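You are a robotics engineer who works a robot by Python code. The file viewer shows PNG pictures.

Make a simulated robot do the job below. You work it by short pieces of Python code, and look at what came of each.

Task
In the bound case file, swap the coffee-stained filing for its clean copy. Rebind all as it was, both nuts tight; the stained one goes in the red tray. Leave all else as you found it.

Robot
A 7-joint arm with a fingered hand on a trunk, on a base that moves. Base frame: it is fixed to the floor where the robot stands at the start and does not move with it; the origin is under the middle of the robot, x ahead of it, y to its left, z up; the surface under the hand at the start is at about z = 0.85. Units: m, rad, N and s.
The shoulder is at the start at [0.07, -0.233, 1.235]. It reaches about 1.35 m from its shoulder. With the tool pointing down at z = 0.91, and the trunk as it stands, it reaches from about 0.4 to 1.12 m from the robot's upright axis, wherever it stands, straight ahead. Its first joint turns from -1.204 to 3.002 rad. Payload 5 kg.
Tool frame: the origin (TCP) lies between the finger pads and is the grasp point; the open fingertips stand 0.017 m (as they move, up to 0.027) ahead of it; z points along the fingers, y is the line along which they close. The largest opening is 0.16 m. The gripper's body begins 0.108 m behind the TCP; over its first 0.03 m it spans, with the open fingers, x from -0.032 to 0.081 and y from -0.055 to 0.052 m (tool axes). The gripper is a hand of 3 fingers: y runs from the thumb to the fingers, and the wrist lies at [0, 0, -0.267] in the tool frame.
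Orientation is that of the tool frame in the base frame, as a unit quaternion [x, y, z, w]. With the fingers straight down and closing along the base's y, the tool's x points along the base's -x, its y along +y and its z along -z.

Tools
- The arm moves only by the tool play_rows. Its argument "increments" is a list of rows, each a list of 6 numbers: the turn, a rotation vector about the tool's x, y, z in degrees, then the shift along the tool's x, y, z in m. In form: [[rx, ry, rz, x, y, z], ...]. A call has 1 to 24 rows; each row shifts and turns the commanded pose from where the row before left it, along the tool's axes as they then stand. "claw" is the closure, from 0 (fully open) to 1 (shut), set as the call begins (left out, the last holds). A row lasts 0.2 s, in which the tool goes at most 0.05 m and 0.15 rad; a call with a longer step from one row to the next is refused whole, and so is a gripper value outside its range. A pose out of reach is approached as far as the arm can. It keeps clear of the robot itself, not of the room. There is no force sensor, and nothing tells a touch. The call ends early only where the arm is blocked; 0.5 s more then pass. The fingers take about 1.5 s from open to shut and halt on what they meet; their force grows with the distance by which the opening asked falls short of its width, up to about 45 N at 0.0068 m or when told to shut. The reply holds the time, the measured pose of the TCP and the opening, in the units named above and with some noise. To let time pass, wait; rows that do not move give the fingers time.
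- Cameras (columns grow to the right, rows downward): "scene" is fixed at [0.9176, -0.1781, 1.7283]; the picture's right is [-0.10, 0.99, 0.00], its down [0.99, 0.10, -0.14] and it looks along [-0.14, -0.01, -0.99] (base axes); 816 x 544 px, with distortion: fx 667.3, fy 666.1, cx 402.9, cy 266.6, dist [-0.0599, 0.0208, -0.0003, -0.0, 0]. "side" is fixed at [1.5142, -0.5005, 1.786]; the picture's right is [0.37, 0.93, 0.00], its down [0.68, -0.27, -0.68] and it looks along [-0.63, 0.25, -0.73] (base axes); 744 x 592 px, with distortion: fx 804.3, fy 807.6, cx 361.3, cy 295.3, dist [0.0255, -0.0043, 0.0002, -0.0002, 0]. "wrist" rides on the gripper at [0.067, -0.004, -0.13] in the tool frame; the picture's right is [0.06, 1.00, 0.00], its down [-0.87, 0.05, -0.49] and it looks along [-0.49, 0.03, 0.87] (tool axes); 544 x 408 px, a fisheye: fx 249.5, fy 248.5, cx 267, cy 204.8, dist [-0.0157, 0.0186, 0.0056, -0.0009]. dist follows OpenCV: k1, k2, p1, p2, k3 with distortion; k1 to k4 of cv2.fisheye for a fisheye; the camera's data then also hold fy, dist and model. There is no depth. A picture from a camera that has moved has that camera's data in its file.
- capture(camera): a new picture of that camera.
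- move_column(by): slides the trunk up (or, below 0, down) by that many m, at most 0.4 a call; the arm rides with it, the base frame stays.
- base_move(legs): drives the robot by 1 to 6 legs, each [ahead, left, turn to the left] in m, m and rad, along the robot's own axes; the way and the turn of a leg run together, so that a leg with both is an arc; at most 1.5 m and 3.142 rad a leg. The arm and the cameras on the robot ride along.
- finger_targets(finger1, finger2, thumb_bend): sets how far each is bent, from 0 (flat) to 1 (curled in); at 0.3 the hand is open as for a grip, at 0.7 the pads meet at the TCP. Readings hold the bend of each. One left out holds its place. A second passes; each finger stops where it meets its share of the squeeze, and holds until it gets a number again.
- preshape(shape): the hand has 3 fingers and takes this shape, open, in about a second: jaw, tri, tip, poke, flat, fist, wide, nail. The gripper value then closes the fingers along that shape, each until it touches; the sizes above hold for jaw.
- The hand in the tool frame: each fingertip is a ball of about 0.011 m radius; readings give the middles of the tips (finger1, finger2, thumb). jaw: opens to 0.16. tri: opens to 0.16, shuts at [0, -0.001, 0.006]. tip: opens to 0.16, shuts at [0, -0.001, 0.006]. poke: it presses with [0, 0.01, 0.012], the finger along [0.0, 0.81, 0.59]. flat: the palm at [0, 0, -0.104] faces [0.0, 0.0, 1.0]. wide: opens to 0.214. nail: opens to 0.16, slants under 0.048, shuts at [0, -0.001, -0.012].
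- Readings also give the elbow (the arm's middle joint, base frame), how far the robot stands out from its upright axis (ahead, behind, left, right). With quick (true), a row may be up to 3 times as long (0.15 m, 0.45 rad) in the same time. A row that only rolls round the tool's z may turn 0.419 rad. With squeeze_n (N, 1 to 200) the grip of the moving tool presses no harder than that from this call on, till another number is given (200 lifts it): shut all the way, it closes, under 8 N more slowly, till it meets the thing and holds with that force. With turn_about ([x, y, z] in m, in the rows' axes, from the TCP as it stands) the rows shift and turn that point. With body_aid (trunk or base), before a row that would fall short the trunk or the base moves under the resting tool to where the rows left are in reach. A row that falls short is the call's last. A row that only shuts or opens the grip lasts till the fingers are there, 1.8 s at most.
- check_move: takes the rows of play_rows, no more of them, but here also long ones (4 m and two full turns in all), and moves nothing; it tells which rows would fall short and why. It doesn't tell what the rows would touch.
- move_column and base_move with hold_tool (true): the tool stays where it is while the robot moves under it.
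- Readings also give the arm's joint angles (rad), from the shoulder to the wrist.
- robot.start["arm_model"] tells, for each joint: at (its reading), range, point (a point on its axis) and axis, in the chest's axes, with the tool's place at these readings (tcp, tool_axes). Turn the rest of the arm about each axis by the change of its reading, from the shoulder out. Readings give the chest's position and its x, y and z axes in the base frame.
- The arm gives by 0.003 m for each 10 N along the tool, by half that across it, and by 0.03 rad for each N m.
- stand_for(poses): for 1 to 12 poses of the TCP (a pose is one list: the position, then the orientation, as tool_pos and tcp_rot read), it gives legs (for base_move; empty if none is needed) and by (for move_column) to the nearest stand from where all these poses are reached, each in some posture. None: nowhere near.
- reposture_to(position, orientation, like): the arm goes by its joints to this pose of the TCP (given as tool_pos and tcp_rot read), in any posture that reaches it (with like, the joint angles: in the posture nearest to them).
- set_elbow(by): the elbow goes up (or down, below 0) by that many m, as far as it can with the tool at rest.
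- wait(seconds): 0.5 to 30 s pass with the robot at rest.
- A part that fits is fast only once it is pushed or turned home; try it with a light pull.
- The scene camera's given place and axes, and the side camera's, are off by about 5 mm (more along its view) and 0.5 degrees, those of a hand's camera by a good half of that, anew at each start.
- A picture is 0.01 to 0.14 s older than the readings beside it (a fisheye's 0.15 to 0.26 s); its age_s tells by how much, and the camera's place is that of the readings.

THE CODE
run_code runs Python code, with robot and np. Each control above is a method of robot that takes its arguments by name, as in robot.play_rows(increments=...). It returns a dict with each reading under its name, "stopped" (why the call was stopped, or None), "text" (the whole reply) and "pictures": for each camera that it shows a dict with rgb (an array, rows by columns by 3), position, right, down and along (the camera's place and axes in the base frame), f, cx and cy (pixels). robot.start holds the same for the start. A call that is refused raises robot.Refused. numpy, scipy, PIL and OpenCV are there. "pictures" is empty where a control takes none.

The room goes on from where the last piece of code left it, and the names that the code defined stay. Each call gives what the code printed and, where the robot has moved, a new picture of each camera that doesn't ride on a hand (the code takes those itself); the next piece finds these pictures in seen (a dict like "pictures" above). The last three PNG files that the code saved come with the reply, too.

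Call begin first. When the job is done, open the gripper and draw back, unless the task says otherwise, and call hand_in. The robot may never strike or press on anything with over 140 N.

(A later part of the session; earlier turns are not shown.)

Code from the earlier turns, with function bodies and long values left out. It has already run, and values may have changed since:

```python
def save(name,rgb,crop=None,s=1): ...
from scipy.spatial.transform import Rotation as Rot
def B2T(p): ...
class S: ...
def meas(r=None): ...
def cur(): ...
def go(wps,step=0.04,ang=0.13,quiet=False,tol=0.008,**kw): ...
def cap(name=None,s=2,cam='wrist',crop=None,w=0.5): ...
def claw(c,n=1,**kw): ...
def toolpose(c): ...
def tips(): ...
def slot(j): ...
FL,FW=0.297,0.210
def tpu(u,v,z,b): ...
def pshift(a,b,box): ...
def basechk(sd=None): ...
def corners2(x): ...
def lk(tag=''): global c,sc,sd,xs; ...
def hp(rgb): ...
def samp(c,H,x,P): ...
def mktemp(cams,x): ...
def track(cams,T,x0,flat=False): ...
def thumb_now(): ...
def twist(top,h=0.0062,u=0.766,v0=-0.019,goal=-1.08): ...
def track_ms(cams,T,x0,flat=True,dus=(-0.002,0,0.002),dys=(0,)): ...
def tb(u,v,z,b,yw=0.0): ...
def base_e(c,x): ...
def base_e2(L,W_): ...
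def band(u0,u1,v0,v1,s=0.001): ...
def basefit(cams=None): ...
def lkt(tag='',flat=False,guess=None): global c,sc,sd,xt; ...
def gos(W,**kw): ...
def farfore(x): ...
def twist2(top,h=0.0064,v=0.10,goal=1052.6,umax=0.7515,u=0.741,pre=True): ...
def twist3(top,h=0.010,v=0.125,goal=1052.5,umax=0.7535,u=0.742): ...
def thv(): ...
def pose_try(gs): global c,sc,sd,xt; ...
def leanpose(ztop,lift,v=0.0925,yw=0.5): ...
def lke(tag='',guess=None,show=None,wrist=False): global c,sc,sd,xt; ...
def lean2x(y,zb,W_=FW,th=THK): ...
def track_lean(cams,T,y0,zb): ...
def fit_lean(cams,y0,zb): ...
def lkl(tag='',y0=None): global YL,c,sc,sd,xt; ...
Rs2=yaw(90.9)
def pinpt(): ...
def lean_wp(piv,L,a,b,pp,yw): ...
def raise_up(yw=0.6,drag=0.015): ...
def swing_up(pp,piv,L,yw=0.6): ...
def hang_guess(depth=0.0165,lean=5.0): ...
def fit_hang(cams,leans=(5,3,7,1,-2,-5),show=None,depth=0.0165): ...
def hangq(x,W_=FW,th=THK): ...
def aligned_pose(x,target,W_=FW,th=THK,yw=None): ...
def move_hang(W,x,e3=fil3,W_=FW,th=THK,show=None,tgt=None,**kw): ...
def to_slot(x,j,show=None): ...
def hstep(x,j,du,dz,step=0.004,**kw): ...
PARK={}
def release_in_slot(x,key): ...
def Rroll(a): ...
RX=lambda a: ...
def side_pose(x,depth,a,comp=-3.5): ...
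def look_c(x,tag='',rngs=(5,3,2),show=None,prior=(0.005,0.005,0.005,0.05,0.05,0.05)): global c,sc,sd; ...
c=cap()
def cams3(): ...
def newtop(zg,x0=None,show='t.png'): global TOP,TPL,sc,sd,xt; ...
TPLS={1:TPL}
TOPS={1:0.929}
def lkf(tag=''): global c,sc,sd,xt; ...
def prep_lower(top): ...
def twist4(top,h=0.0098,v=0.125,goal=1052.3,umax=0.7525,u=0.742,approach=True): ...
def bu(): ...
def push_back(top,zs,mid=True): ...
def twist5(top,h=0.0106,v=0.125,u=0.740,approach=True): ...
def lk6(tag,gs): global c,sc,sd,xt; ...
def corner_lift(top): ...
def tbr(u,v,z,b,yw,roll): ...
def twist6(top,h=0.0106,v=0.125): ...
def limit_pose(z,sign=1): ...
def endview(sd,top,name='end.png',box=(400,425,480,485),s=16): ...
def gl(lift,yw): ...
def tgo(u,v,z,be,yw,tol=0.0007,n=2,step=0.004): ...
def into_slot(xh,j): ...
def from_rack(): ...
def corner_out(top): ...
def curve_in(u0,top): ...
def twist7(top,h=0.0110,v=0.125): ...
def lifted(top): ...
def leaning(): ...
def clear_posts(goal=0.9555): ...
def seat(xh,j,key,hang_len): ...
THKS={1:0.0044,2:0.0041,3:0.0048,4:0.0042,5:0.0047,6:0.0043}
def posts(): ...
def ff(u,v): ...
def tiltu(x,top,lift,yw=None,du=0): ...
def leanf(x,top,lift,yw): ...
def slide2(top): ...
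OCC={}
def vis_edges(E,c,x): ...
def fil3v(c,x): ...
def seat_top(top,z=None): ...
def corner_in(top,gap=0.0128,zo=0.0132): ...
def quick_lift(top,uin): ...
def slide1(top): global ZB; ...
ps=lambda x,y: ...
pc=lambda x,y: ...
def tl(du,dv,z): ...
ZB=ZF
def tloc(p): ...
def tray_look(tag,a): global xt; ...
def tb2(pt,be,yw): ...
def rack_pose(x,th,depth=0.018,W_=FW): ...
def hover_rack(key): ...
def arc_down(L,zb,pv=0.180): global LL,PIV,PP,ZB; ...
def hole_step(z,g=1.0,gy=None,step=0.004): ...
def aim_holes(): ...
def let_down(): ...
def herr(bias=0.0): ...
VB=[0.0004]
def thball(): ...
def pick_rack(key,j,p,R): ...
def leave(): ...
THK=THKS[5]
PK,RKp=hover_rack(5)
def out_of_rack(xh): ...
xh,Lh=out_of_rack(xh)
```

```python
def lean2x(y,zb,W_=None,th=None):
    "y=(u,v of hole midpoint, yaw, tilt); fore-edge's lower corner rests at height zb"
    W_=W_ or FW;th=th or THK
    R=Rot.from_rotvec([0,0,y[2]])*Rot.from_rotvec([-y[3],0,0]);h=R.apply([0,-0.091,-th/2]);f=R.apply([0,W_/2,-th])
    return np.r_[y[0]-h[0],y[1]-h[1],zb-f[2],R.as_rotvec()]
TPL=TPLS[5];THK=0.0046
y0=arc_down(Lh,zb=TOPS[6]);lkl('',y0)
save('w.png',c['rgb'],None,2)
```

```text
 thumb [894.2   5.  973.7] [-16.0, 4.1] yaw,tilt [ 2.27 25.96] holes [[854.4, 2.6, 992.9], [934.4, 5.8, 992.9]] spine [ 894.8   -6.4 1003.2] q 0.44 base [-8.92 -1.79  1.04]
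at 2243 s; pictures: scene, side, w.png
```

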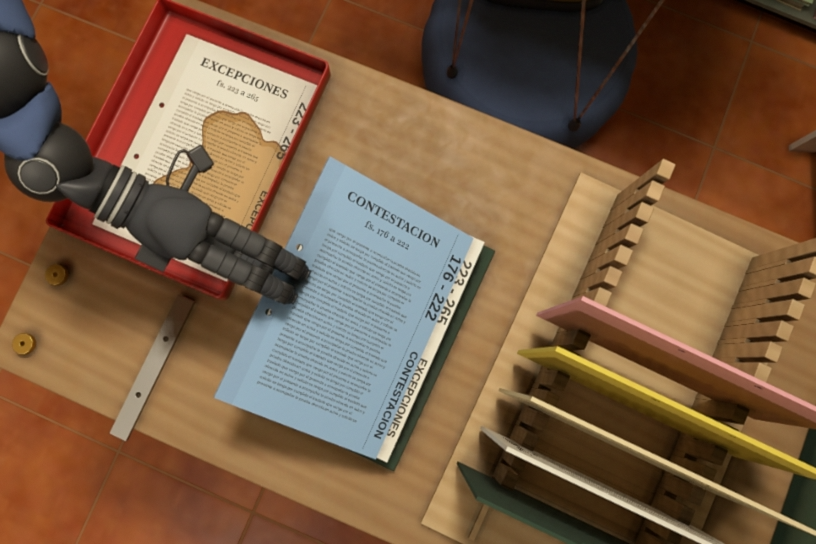

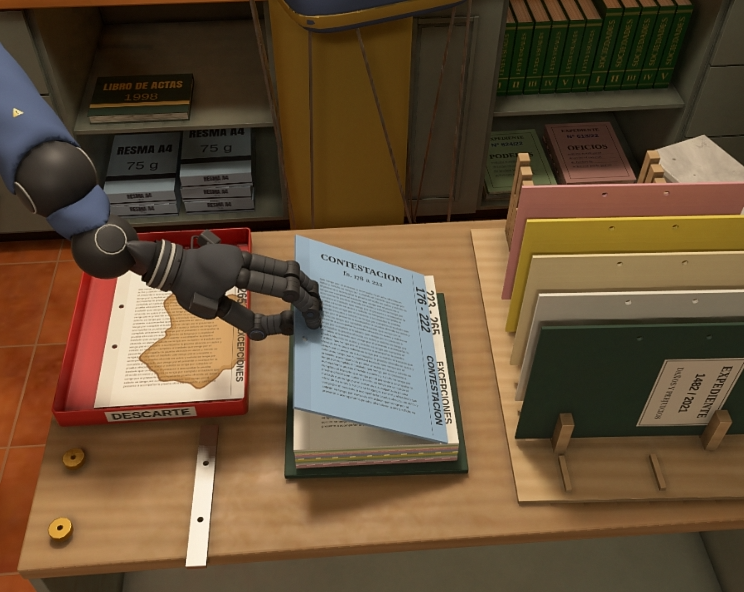

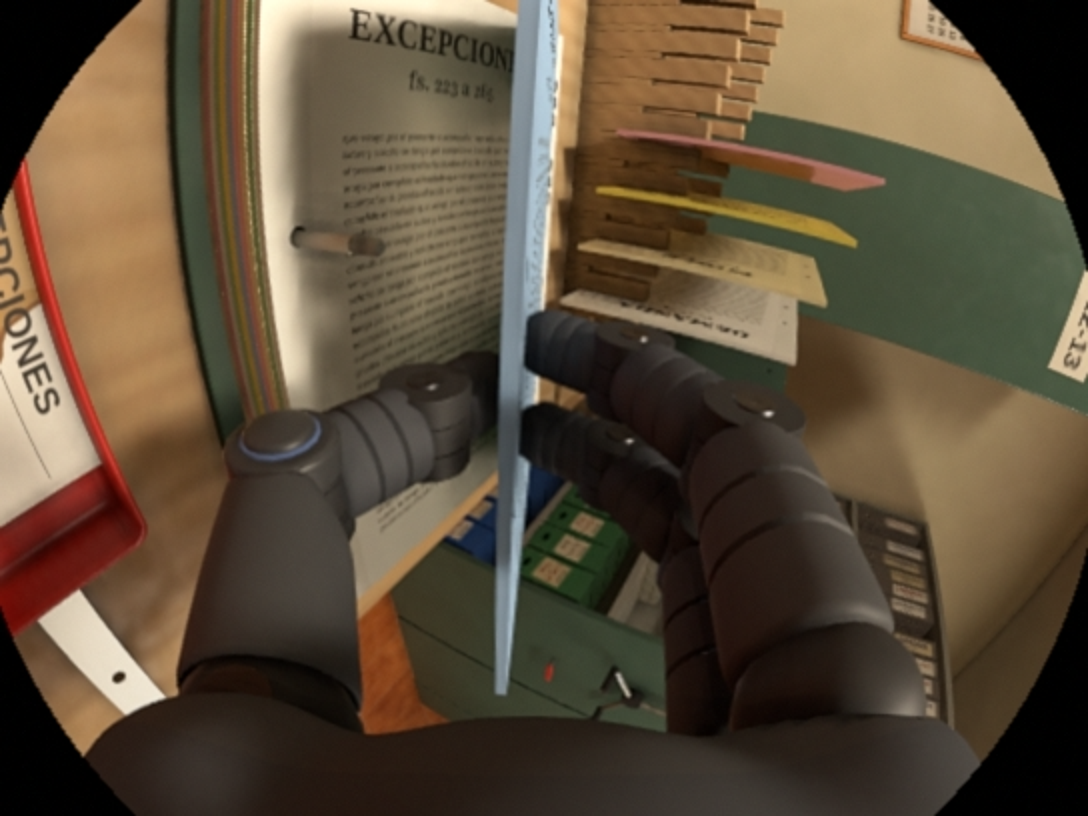

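```python
claw(1,1,squeeze_n=20);VB[0]=0;print(posts())
e,h=aim_holes()
save('w.png',c['rgb'],None,2)
```

```text
[0.8931 0.0005 0.0229]
 thumb [893.2   1.  956.1] [-16.4, 4.1] yaw,tilt [ 1.51 19.98] holes [[853.1, -1.1, 974.1], [933.1, 1.1, 974.1]] spine [893.4 -11.6 983.2] q 0.41 base [-8.93 -1.79  1.04]
     err u,v [-0.  -0.3] yaw -0.2 z 974.1
 thumb [892.8  -1.6 947.1] [-17.4, 5.4] yaw,tilt [ 1.48 16.97] holes [[853.3, -2.8, 964.3], [933.3, -0.7, 964.3]] spine [893.6 -13.8 972.8] q 0.4 base [-8.93 -1.79  1.05]
     err u,v [-0.2  1.6] yaw -0.17 z 964.3
 thumb [892.4   0.6 944.3] [-17.4, 5.4] yaw,tilt [ 1.36 15.67] holes [[852.7, -0.9, 960.1], [932.7, 1.0, 960.1]] spine [893.  -12.2 968.3] q 0.38 base [-8.93 -1.8   1.05]
     err u,v [ 0.4 -0.1] yaw -0.05 z 960.1
 thumb [893.5  -0.4 939.9] [-17.4, 5.4] yaw,tilt [ 1.39 14.53] holes [[852.9, -1.5, 956.3], [932.8, 0.5, 956.3]] spine [893.2 -12.9 964.2] q 0.38 base [-8.93 -1.8   1.05]
     err u,v [0.2 0.4] yaw -0.08 z 956.3
 thumb [892.9   0.3 937.8] [-17.4, 5.4] yaw,tilt [ 1.46 13.75] holes [[853.0, -0.8, 953.7], [932.9, 1.2, 953.7]] spine [893.3 -12.3 961.5] q 0.38 base [-8.93 -1.8   1.05]
     err u,v [ 0.1 -0.2] yaw -0.14 z 953.7
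at 2250 s; pictures: scene, side, w.png
```

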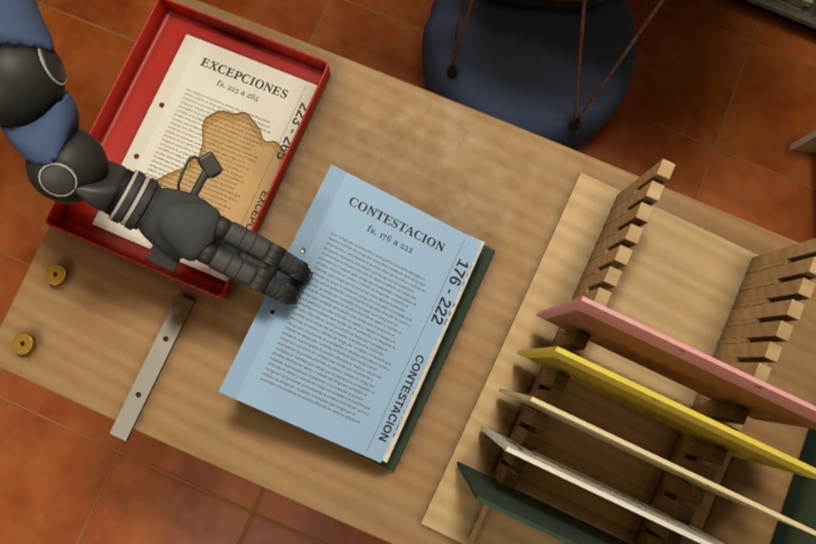

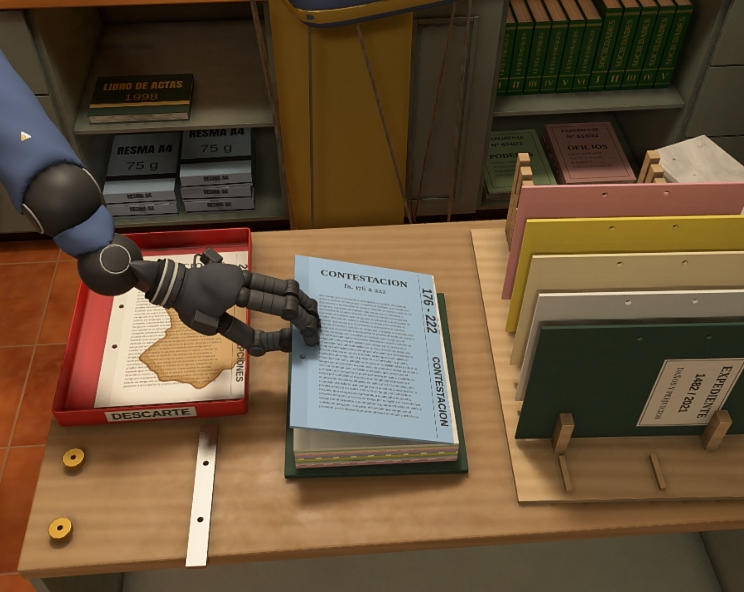

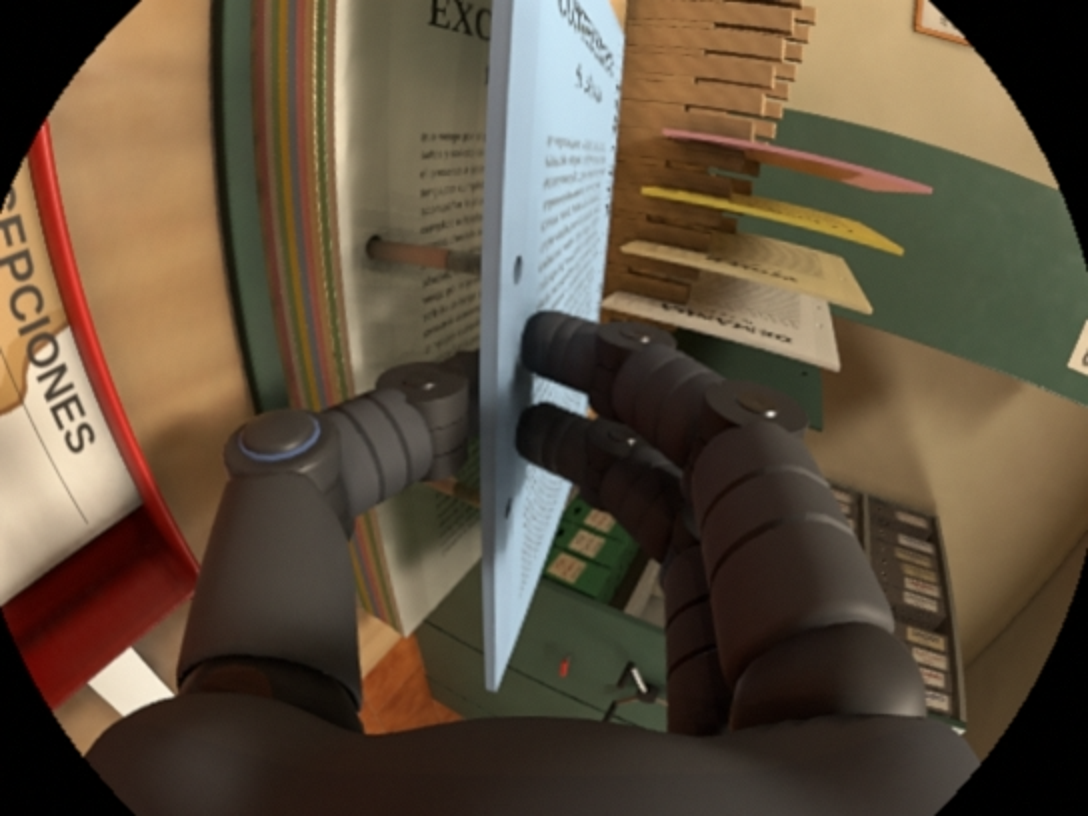

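```python
e,h=hole_step(0.9500,0.5,step=0.002)
e,h=hole_step(0.9460,0.5,step=0.002)
if h[2]<0.9475:
    VB[0]=0.0004
    e,h=hole_step(0.9420,0.6,gy=0,step=0.002)
save('w.png',c['rgb'],None,2)
```

```text
thumb [893.    1.  934.6] [-17.4, 5.4] yaw,tilt [ 1.61 12.79] holes [[853.5, -0.5, 950.5], [933.5, 1.7, 950.5]] spine [893.9 -12.  958.1] q 0.38 base [-8.94 -1.8   1.05]
     err u,v [-0.4 -0.6] yaw -0.29 z 950.5
 thumb [892.3   0.8 929.9] [-17.4, 5.4] yaw,tilt [ 1.47 11.44] holes [[853.0, -1.5, 946.0], [933.0, 0.6, 946.0]] spine [893.3 -13.2 953.3] q 0.37 base [-8.93 -1.8   1.04]
     err u,v [0.1 0.5] yaw -0.16 z 946.0
 thumb [891.9   0.2 926.2] [-17.4, 5.4] yaw,tilt [ 1.34 10.37] holes [[852.6, -1.0, 942.4], [932.5, 0.8, 942.4]] spine [892.9 -13.  949.4] q 0.37 base [-8.94 -1.8   1.04]
     err u,v [0.5 0.6] yaw -0.02 z 942.4
at 2254 s; pictures: scene, side, w.png
```

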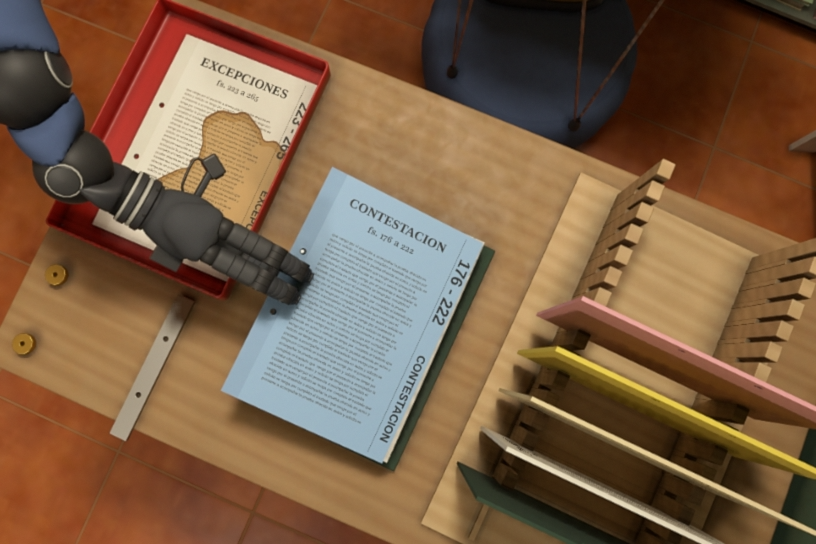

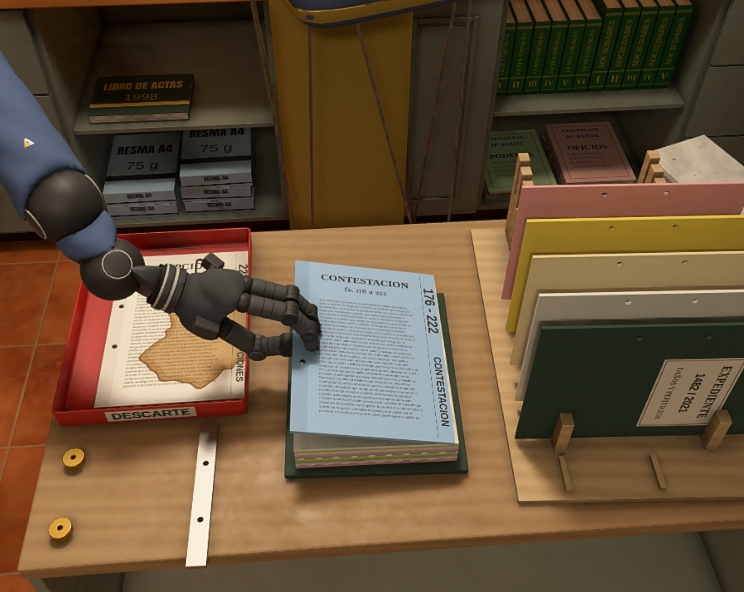

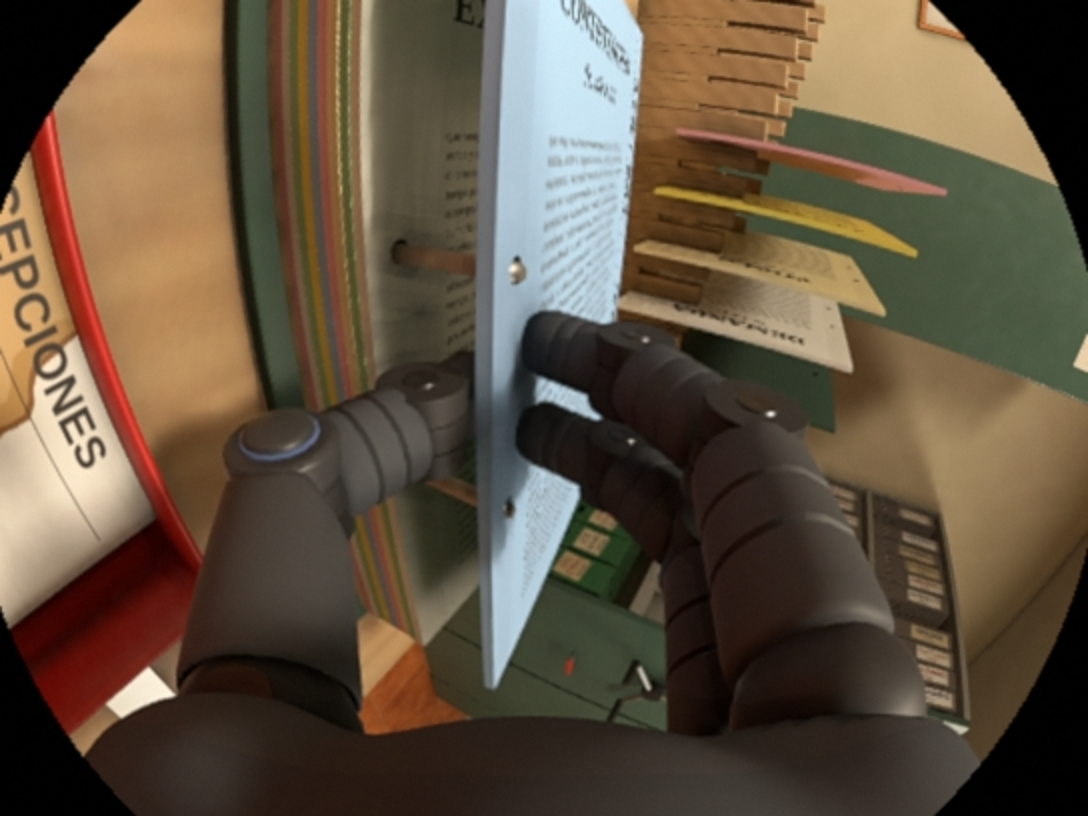

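```python
def release_plate(dz=0.012):
    S.last=robot.finger_targets(finger1=0.62,finger2=0.62)
    lkl('open');b=np.mean([ (cap(w=0.5),thball())[1] for i in range(1)],0);print('ball',np.round(b*1000,1))
    pv=posts()[1]
    for v,zz in ((-0.003,None),(-0.009,dz),(-0.015,dz),(-0.021,dz),(-0.027,dz),(-0.034,dz+0.002)):
        b=thball();z=ZB+zz if zz else (b[2]+ZB+dz)/2
        go([(cur()+[0,pv+v-b[1],np.clip(z-b[2],-0.004,0.002)],None)],step=0.003,quiet=True);lkl('out');print('   ball',np.round(thball()*1000,1))
for z in (0.9375,ZB+0.026):
    e,h=hole_step(z,0.6,gy=0,step=0.002)
release_plate()
save('w.png',c['rgb'],None,2)
```

```text
thumb [892.4   0.8 921.4] [-17.4, 5.4] yaw,tilt [1.4  8.95] holes [[852.9, -0.7, 937.6], [932.9, 1.3, 937.6]] spine [893.2 -12.8 944.3] q 0.37 base [-8.94 -1.81  1.04]
     err u,v [0.2 0.2] yaw -0.09 z 937.6
 thumb [893.    1.7 917.5] [-17.4, 5.4] yaw,tilt [1.37 7.79] holes [[853.4, -0.2, 933.7], [933.4, 1.7, 933.7]] spine [893.7 -12.5 940.1] q 0.37 base [-8.95 -1.8   1.04]
     err u,v [-0.3 -0.2] yaw -0.06 z 933.7
open thumb [893.9   2.  917.1] [-17.1, 4.4] yaw,tilt [1.38 7.78] holes [[853.3, -0.2, 933.7], [933.3, 1.7, 933.7]] spine [893.7 -12.5 940.1] q 0.39 base [-8.95 -1.81  1.05]
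ball [893.9   5.4 923. ]
out thumb [892.7  -5.4 916. ] [-17.1, 4.4] yaw,tilt [1.26 7.  ] holes [[853.0, -1.5, 931.0], [933.0, 0.2, 931.0]] spine [893.3 -14.  937.3] q 0.37 base [-8.94 -1.81  1.05]
   ball [891.6  -2.3 922. ]
out thumb [892.9 -12.9 911.9] [-15.3, 5.3] yaw,tilt [1.26 6.34] holes [[853.0, -1.6, 928.7], [933.0, 0.2, 928.7]] spine [893.3 -14.1 934.9] q 0.36 base [-8.94 -1.81  1.05]
   ball [893.   -8.4 919. ]
out thumb [893.  -18.8 912.6] [-17.4, 5.1] yaw,tilt [1.25 6.03] holes [[852.9, -1.6, 927.7], [932.9, 0.2, 927.7]] spine [893.2 -14.1 933.7] q 0.34 base [-8.94 -1.81  1.04]
   ball [892.8 -15.4 918.1]
out thumb [893.2 -23.8 914.4] [-18.1, 5.5] yaw,tilt [1.28 5.47] holes [[853.1, -1.4, 925.8], [933.1, 0.4, 925.8]] spine [893.4 -14.  931.7] q 0.35 base [-8.93 -1.81  1.05]
   ball [893.  -20.3 918.7]
out thumb [892.4 -30.3 913.8] [-16.7, 5.2] yaw,tilt [1.28 0.66] holes [[853.0, 0.3, 909.4], [932.9, 2.1, 909.4]] spine [893.3 -12.7 914.1] q 0.46 base [-8.93 -1.75  1.02]
   ball [892.1 -26.9 919.4]
out thumb [892.2 -38.2 915.6] [-16.7, 5.2] yaw,tilt [ 1.3  -0.06] holes [[853.0, 0.4, 906.9], [932.9, 2.2, 906.9]] spine [893.3 -12.7 911.5] q 0.36 base [-8.93 -1.75  1.02]
   ball [891.9 -34.3 921.9]
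at 2268 s; pictures: scene, side, w.png
```

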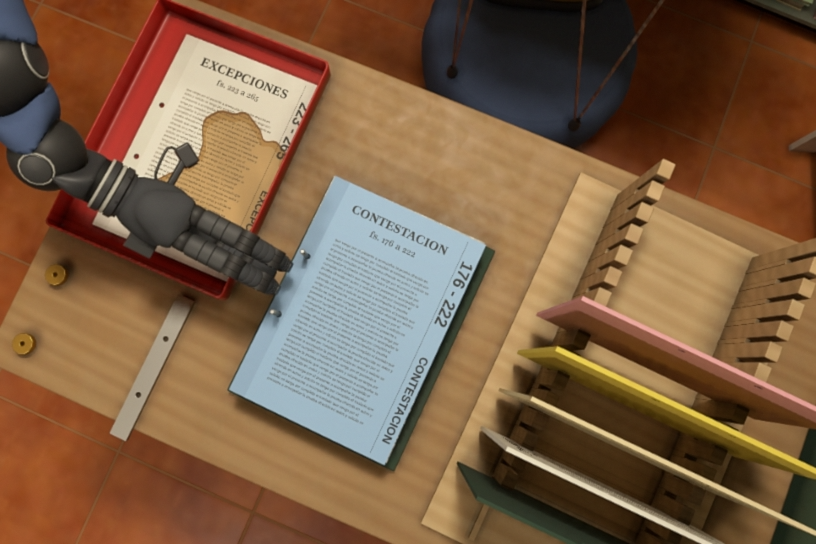

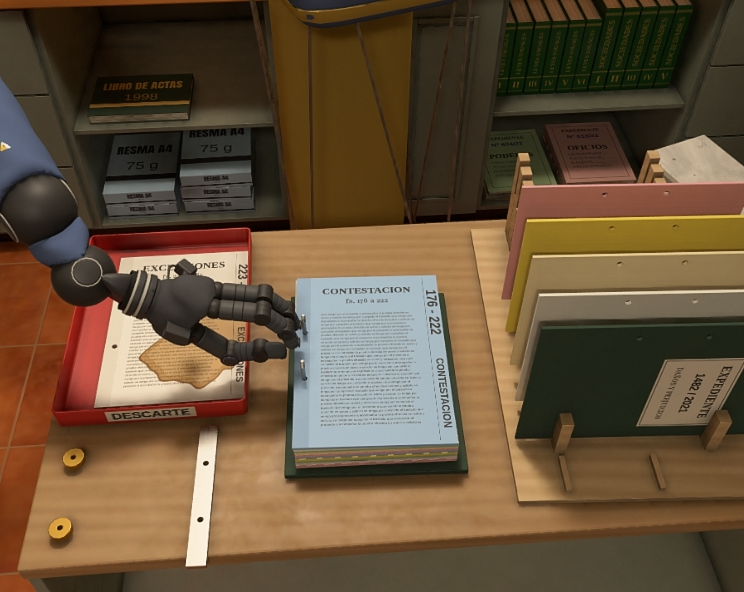

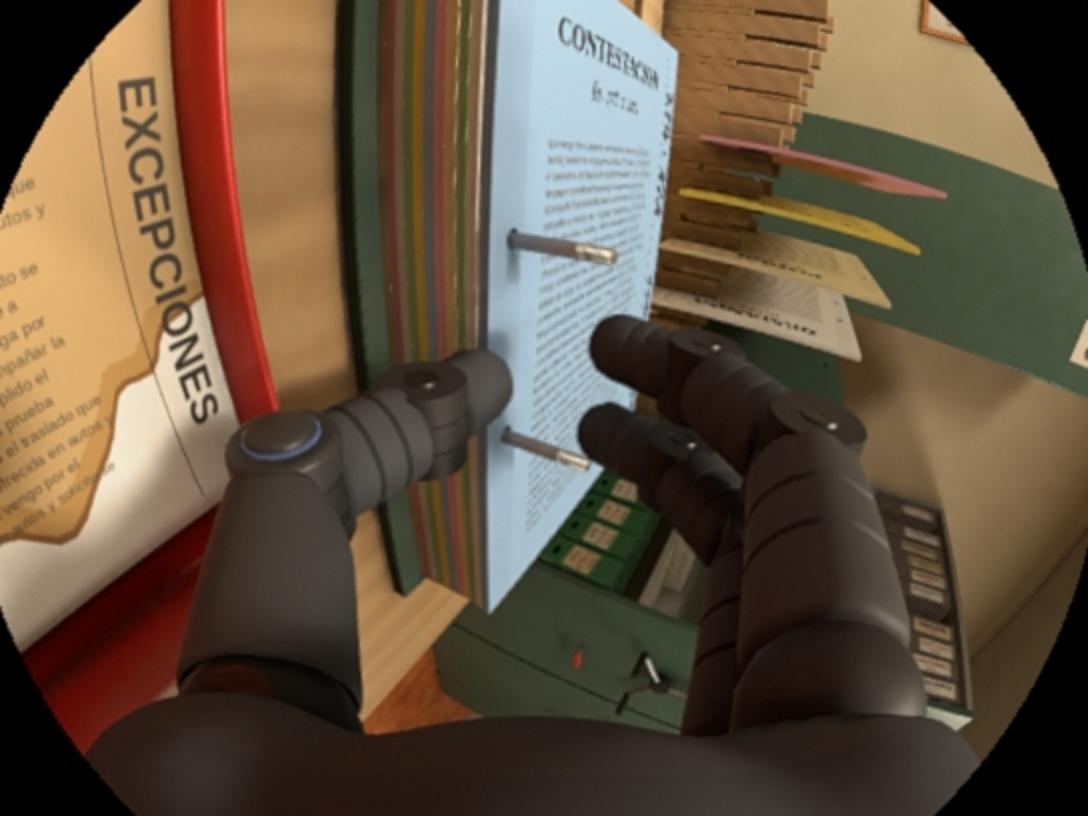

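```python
leave();THK=THKS[4];PK,RKp=hover_rack(4);print(PK)
```

```text
[[15.2, 22.5, 5.6], [-15.4, 21.5, 6.4], [-0.2, -23.3, 5.7]] tool vs aim [-0.9  1.3 40. ]
[0.7845 0.4352 1.1047]
at 2281 s; pictures: scene, side, w.png
```

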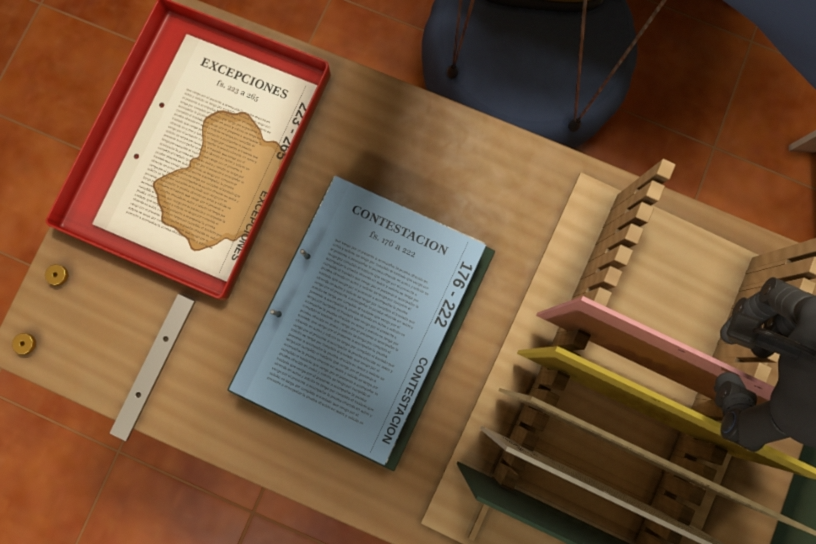

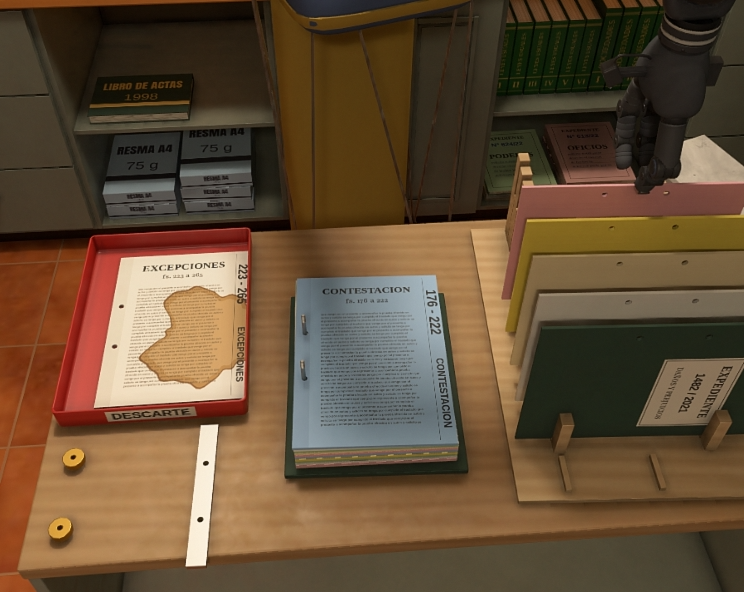

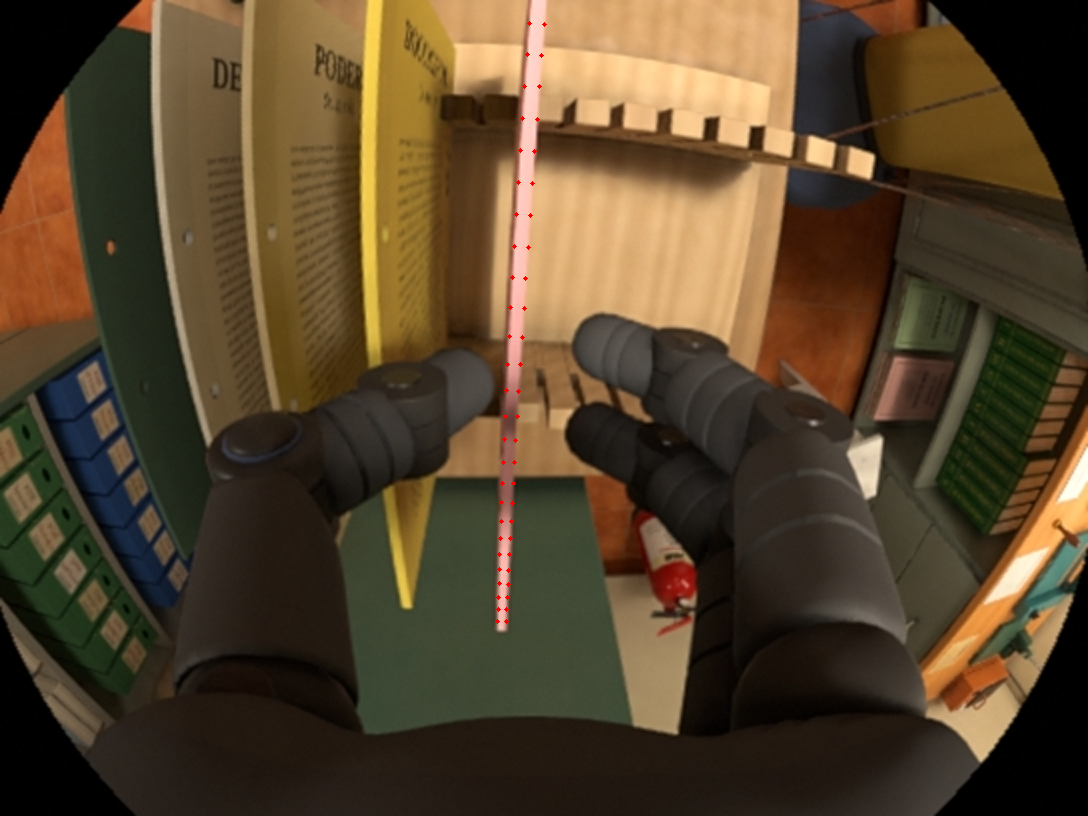

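```python
xh=pick_rack(4,8,PK,RKp)
m,d,t=hangq(xh,FW,THK)
assert m[2]-slot(8)[2]>0.025 and abs(m[0]-slot(8)[0])<0.012
xh,Lh=out_of_rack(xh)
```

```text
[[15.4, 9.3, 5.9], [-14.8, 9.2, 5.2], [0.3, -11.1, 4.4]] 0.0016
bottom [789.5 437.1 926.7] yaw 0.67 roll 1.4 lean -0.21
     sd [0.12 0.1  0.34] [0.06 0.06 0.07] inl 90/105 vs carried [1.1 1.4 2. ] vs slot [  0.3   1.4 -46. ] gap 0.0016
bottom [ 791.8  435.8 1015.8] yaw 0.82 roll 0.77 lean -0.3
     sd [0.08 0.09 0.15] [0.05 0.05 0.07] inl 93/103 vs carried [ 2.3 -1.4  4.1] vs slot [ 2.6 -0.  43. ] gap 0.0016
bottom [ 894.1  110.  1002.8] yaw 1.05 roll -0.08 lean -4.19
     sd [0.12 0.07 0.13] [0.04 0.04 0.08] inl 145/177 vs carried [-1.1 -1.7 -1.7]  gap 0.0016
lean start 5 sd [0.04 0.06 0.08] [0.03 0.03 0.04] inl 178/191
bottom [ 893.1  110.  1002.2] yaw 0.69 roll 0.13 lean -4.22
pinch pt [ 879.8  108.9 1187.3] bottom [ 893.1  110.  1002.2] len 0.18557270348342544 [[15.4, 9.3, 5.9], [-14.8, 9.2, 5.2], [0.3, -11.1, 4.4]]
at 2295 s; pictures: scene, side, h.png
```

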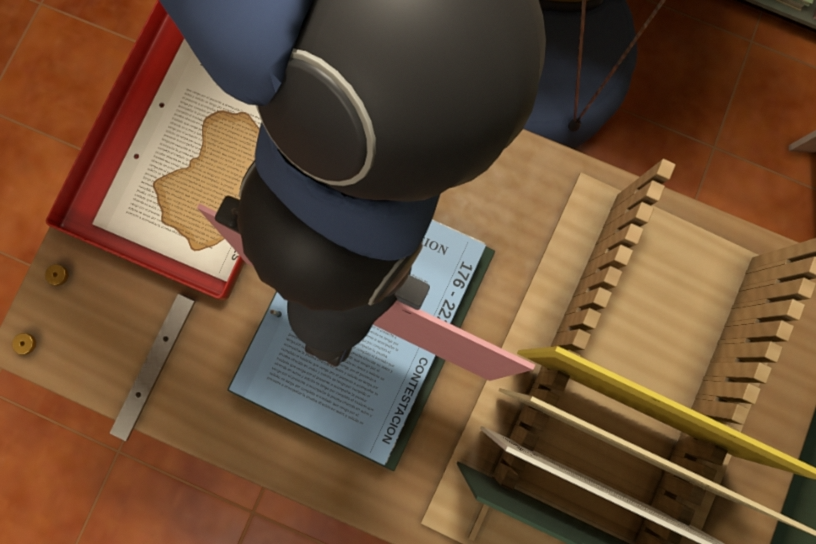

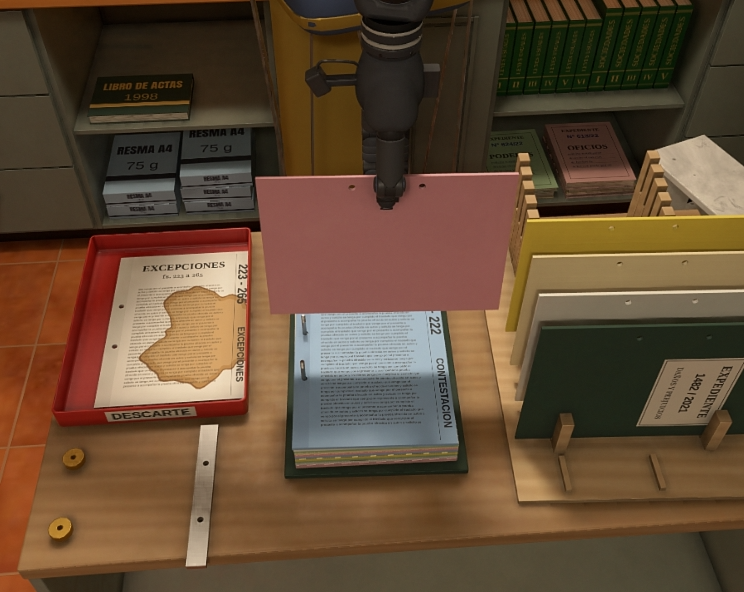

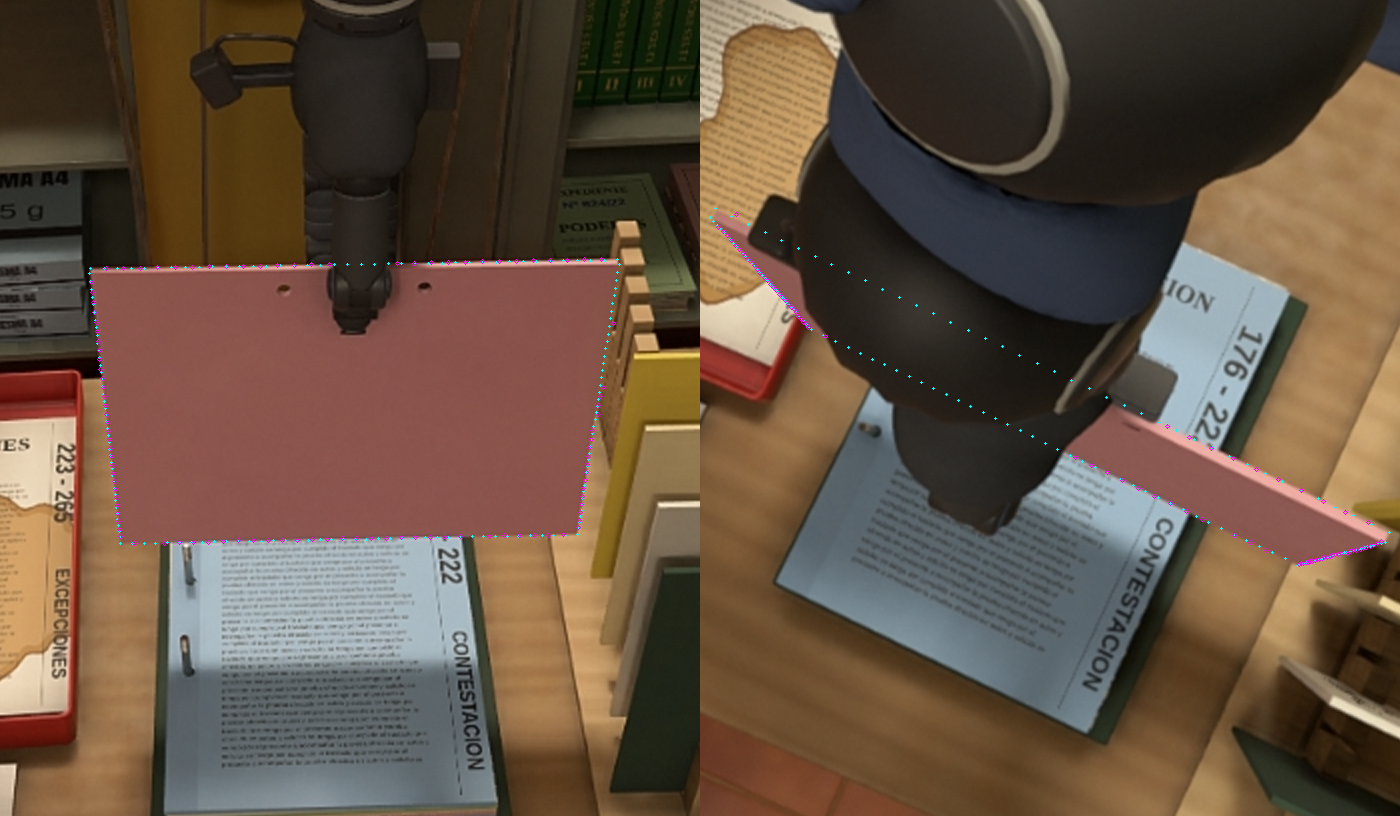

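```python
TPL=TPLS[4];THK=0.0042
y0=arc_down(Lh,zb=TOPS[5]);lkl('',y0)
e,h=herr();print(np.round(e*1000,1))
assert abs(e[0])<0.008 and abs(e[1])<0.009 and abs(np.degrees(YL[3])-26)<2
claw(1,1,squeeze_n=20);VB[0]=0
e,h=aim_holes()
save('w.png',c['rgb'],None,2)
```

```text
thumb [892.6   3.8 975.1] [-11.6, 3.6] yaw,tilt [ 1.81 26.12] holes [[853.1, 2.5, 997.9], [933.0, 5.0, 997.9]] spine [ 893.4   -7.  1007.8] q 0.42 base [-8.93 -1.75  1.02]
[ 0.  -3.7 -9.1]
 thumb [892.8  -0.5 954.8] [-12.4, 4.7] yaw,tilt [ 1.72 18.84] holes [[853.3, -1.5, 974.9], [933.2, 0.9, 974.9]] spine [893.6 -12.2 983.4] q 0.39 base [-8.92 -1.75  1.02]
     err u,v [-0.2  0.1] yaw -0.43 z 974.9
 thumb [893.   -0.2 944.6] [-12.4, 4.7] yaw,tilt [ 1.51 15.52] holes [[853.4, -0.8, 964.0], [933.4, 1.3, 964.0]] spine [893.7 -12.1 971.8] q 0.38 base [-8.92 -1.76  1.02]
     err u,v [-0.3 -0.3] yaw -0.22 z 964.0
 thumb [892.3   0.3 941.1] [-12.4, 4.7] yaw,tilt [ 1.32 14.37] holes [[853.1, -0.7, 960.2], [933.1, 1.2, 960.2]] spine [893.4 -12.3 967.8] q 0.38 base [-8.91 -1.75  1.02]
     err u,v [-0.  -0.2] yaw -0.03 z 960.2
 thumb [892.7  -0.5 936.6] [-12.4, 4.7] yaw,tilt [ 1.32 13.18] holes [[853.1, -1.0, 956.3], [933.1, 0.9, 956.3]] spine [893.4 -12.7 963.6] q 0.38 base [-8.93 -1.75  1.02]
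     err u,v [-0.1  0.1] yaw -0.03 z 956.3
 thumb [892.4  -0.7 934.7] [-12.4, 4.7] yaw,tilt [ 1.3  12.61] holes [[853.1, -1.3, 954.4], [933.1, 0.5, 954.4]] spine [893.4 -13.1 961.5] q 0.38 base [-8.92 -1.75  1.02]
     err u,v [-0.   0.5] yaw -0.02 z 954.4
at 2313 s; pictures: scene, side, w.png
```

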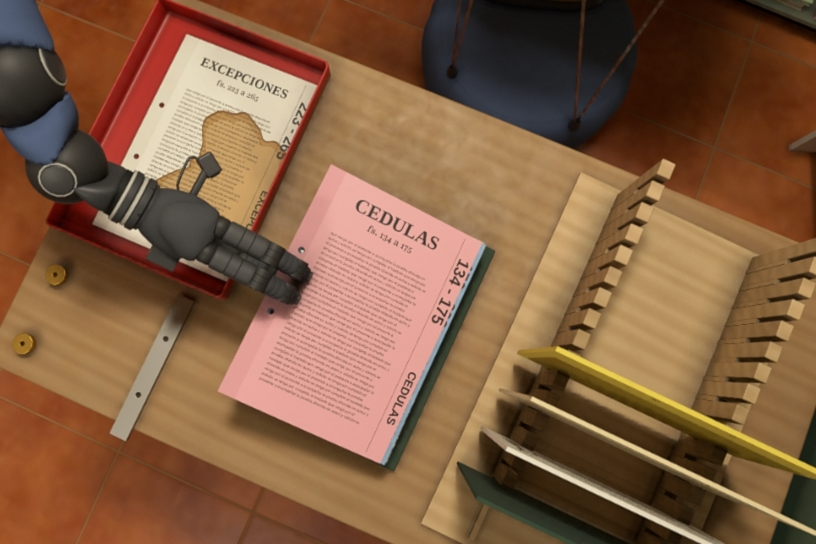

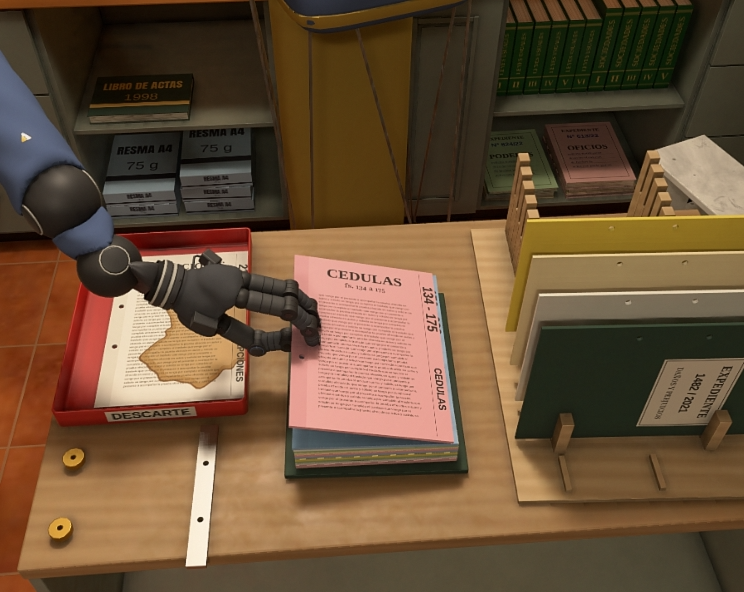

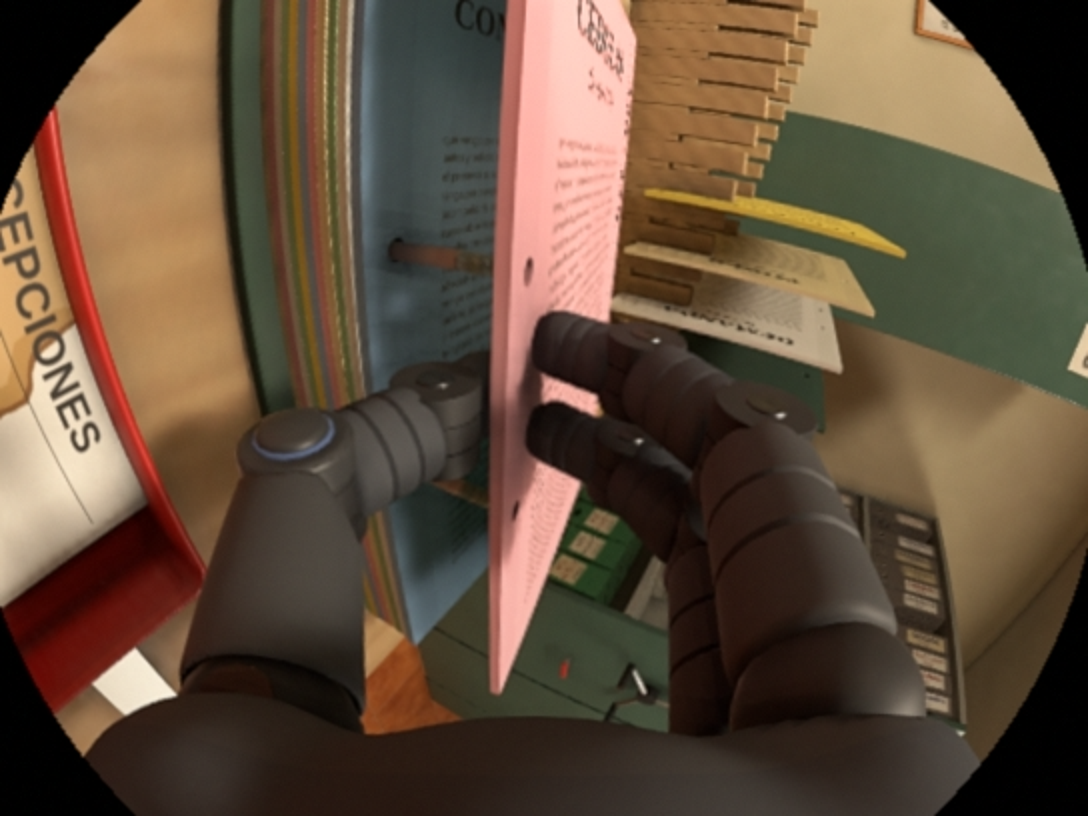

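```python
def thread_on(zend=None):
    zend=zend or ZB+0.026
    e,h=hole_step(0.9500,0.6,step=0.002)
    for z in (0.9460,0.9420,0.938,0.934):
        z=max(z,zend)
        e,h=hole_step(z,0.6,gy=(0.5 if z>0.945 else 0),step=0.002);VB[0]=0.0004
        if h[2]>z+0.0016 or S.tq>9: raise RuntimeError('does not go down')
        if z<=zend: break
thread_on()
save('w.png',c['rgb'],None,2)
```

```text
thumb [892.5  -0.5 930. ] [-12.4, 4.7] yaw,tilt [ 1.38 11.16] holes [[853.5, -0.7, 949.5], [933.5, 1.3, 949.5]] spine [893.8 -12.6 956.4] q 0.37 base [-8.94 -1.75  1.02]
     err u,v [-0.4 -0.2] yaw -0.09 z 949.5
 thumb [892.5  -0.1 927.4] [-12.4, 4.7] yaw,tilt [ 1.36 10.2 ] holes [[853.5, -1.1, 946.3], [933.5, 0.8, 946.3]] spine [893.8 -13.2 952.9] q 0.37 base [-8.92 -1.75  1.02]
     err u,v [-0.4  0.3] yaw -0.07 z 946.3
 thumb [892.5  -0.1 923.6] [-12.4, 4.7] yaw,tilt [1.14 8.87] holes [[853.2, -0.1, 941.8], [933.2, 1.5, 941.8]] spine [893.5 -12.5 948.1] q 0.36 base [-8.92 -1.75  1.01]
     err u,v [-0.2 -0. ] yaw 0.15 z 941.8
 thumb [893.9   0.  919.5] [-12.4, 4.7] yaw,tilt [1.32 7.71] holes [[854.1, -0.3, 937.9], [934.1, 1.5, 937.9]] spine [894.4 -12.7 943.9] q 0.36 base [-8.92 -1.74  1.02]
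     err u,v [-1.1  0.1] yaw -0.03 z 937.9
 thumb [891.8   0.2 920.1] [-12.4, 4.7] yaw,tilt [1.04 7.93] holes [[852.7, -0.0, 938.6], [932.7, 1.4, 938.6]] spine [892.9 -12.6 944.7] q 0.37 base [-8.93 -1.74  1.02]
     err u,v [ 0.4 -0. ] yaw 0.24 z 938.6
at 2320 s; pictures: scene, side, w.png
```

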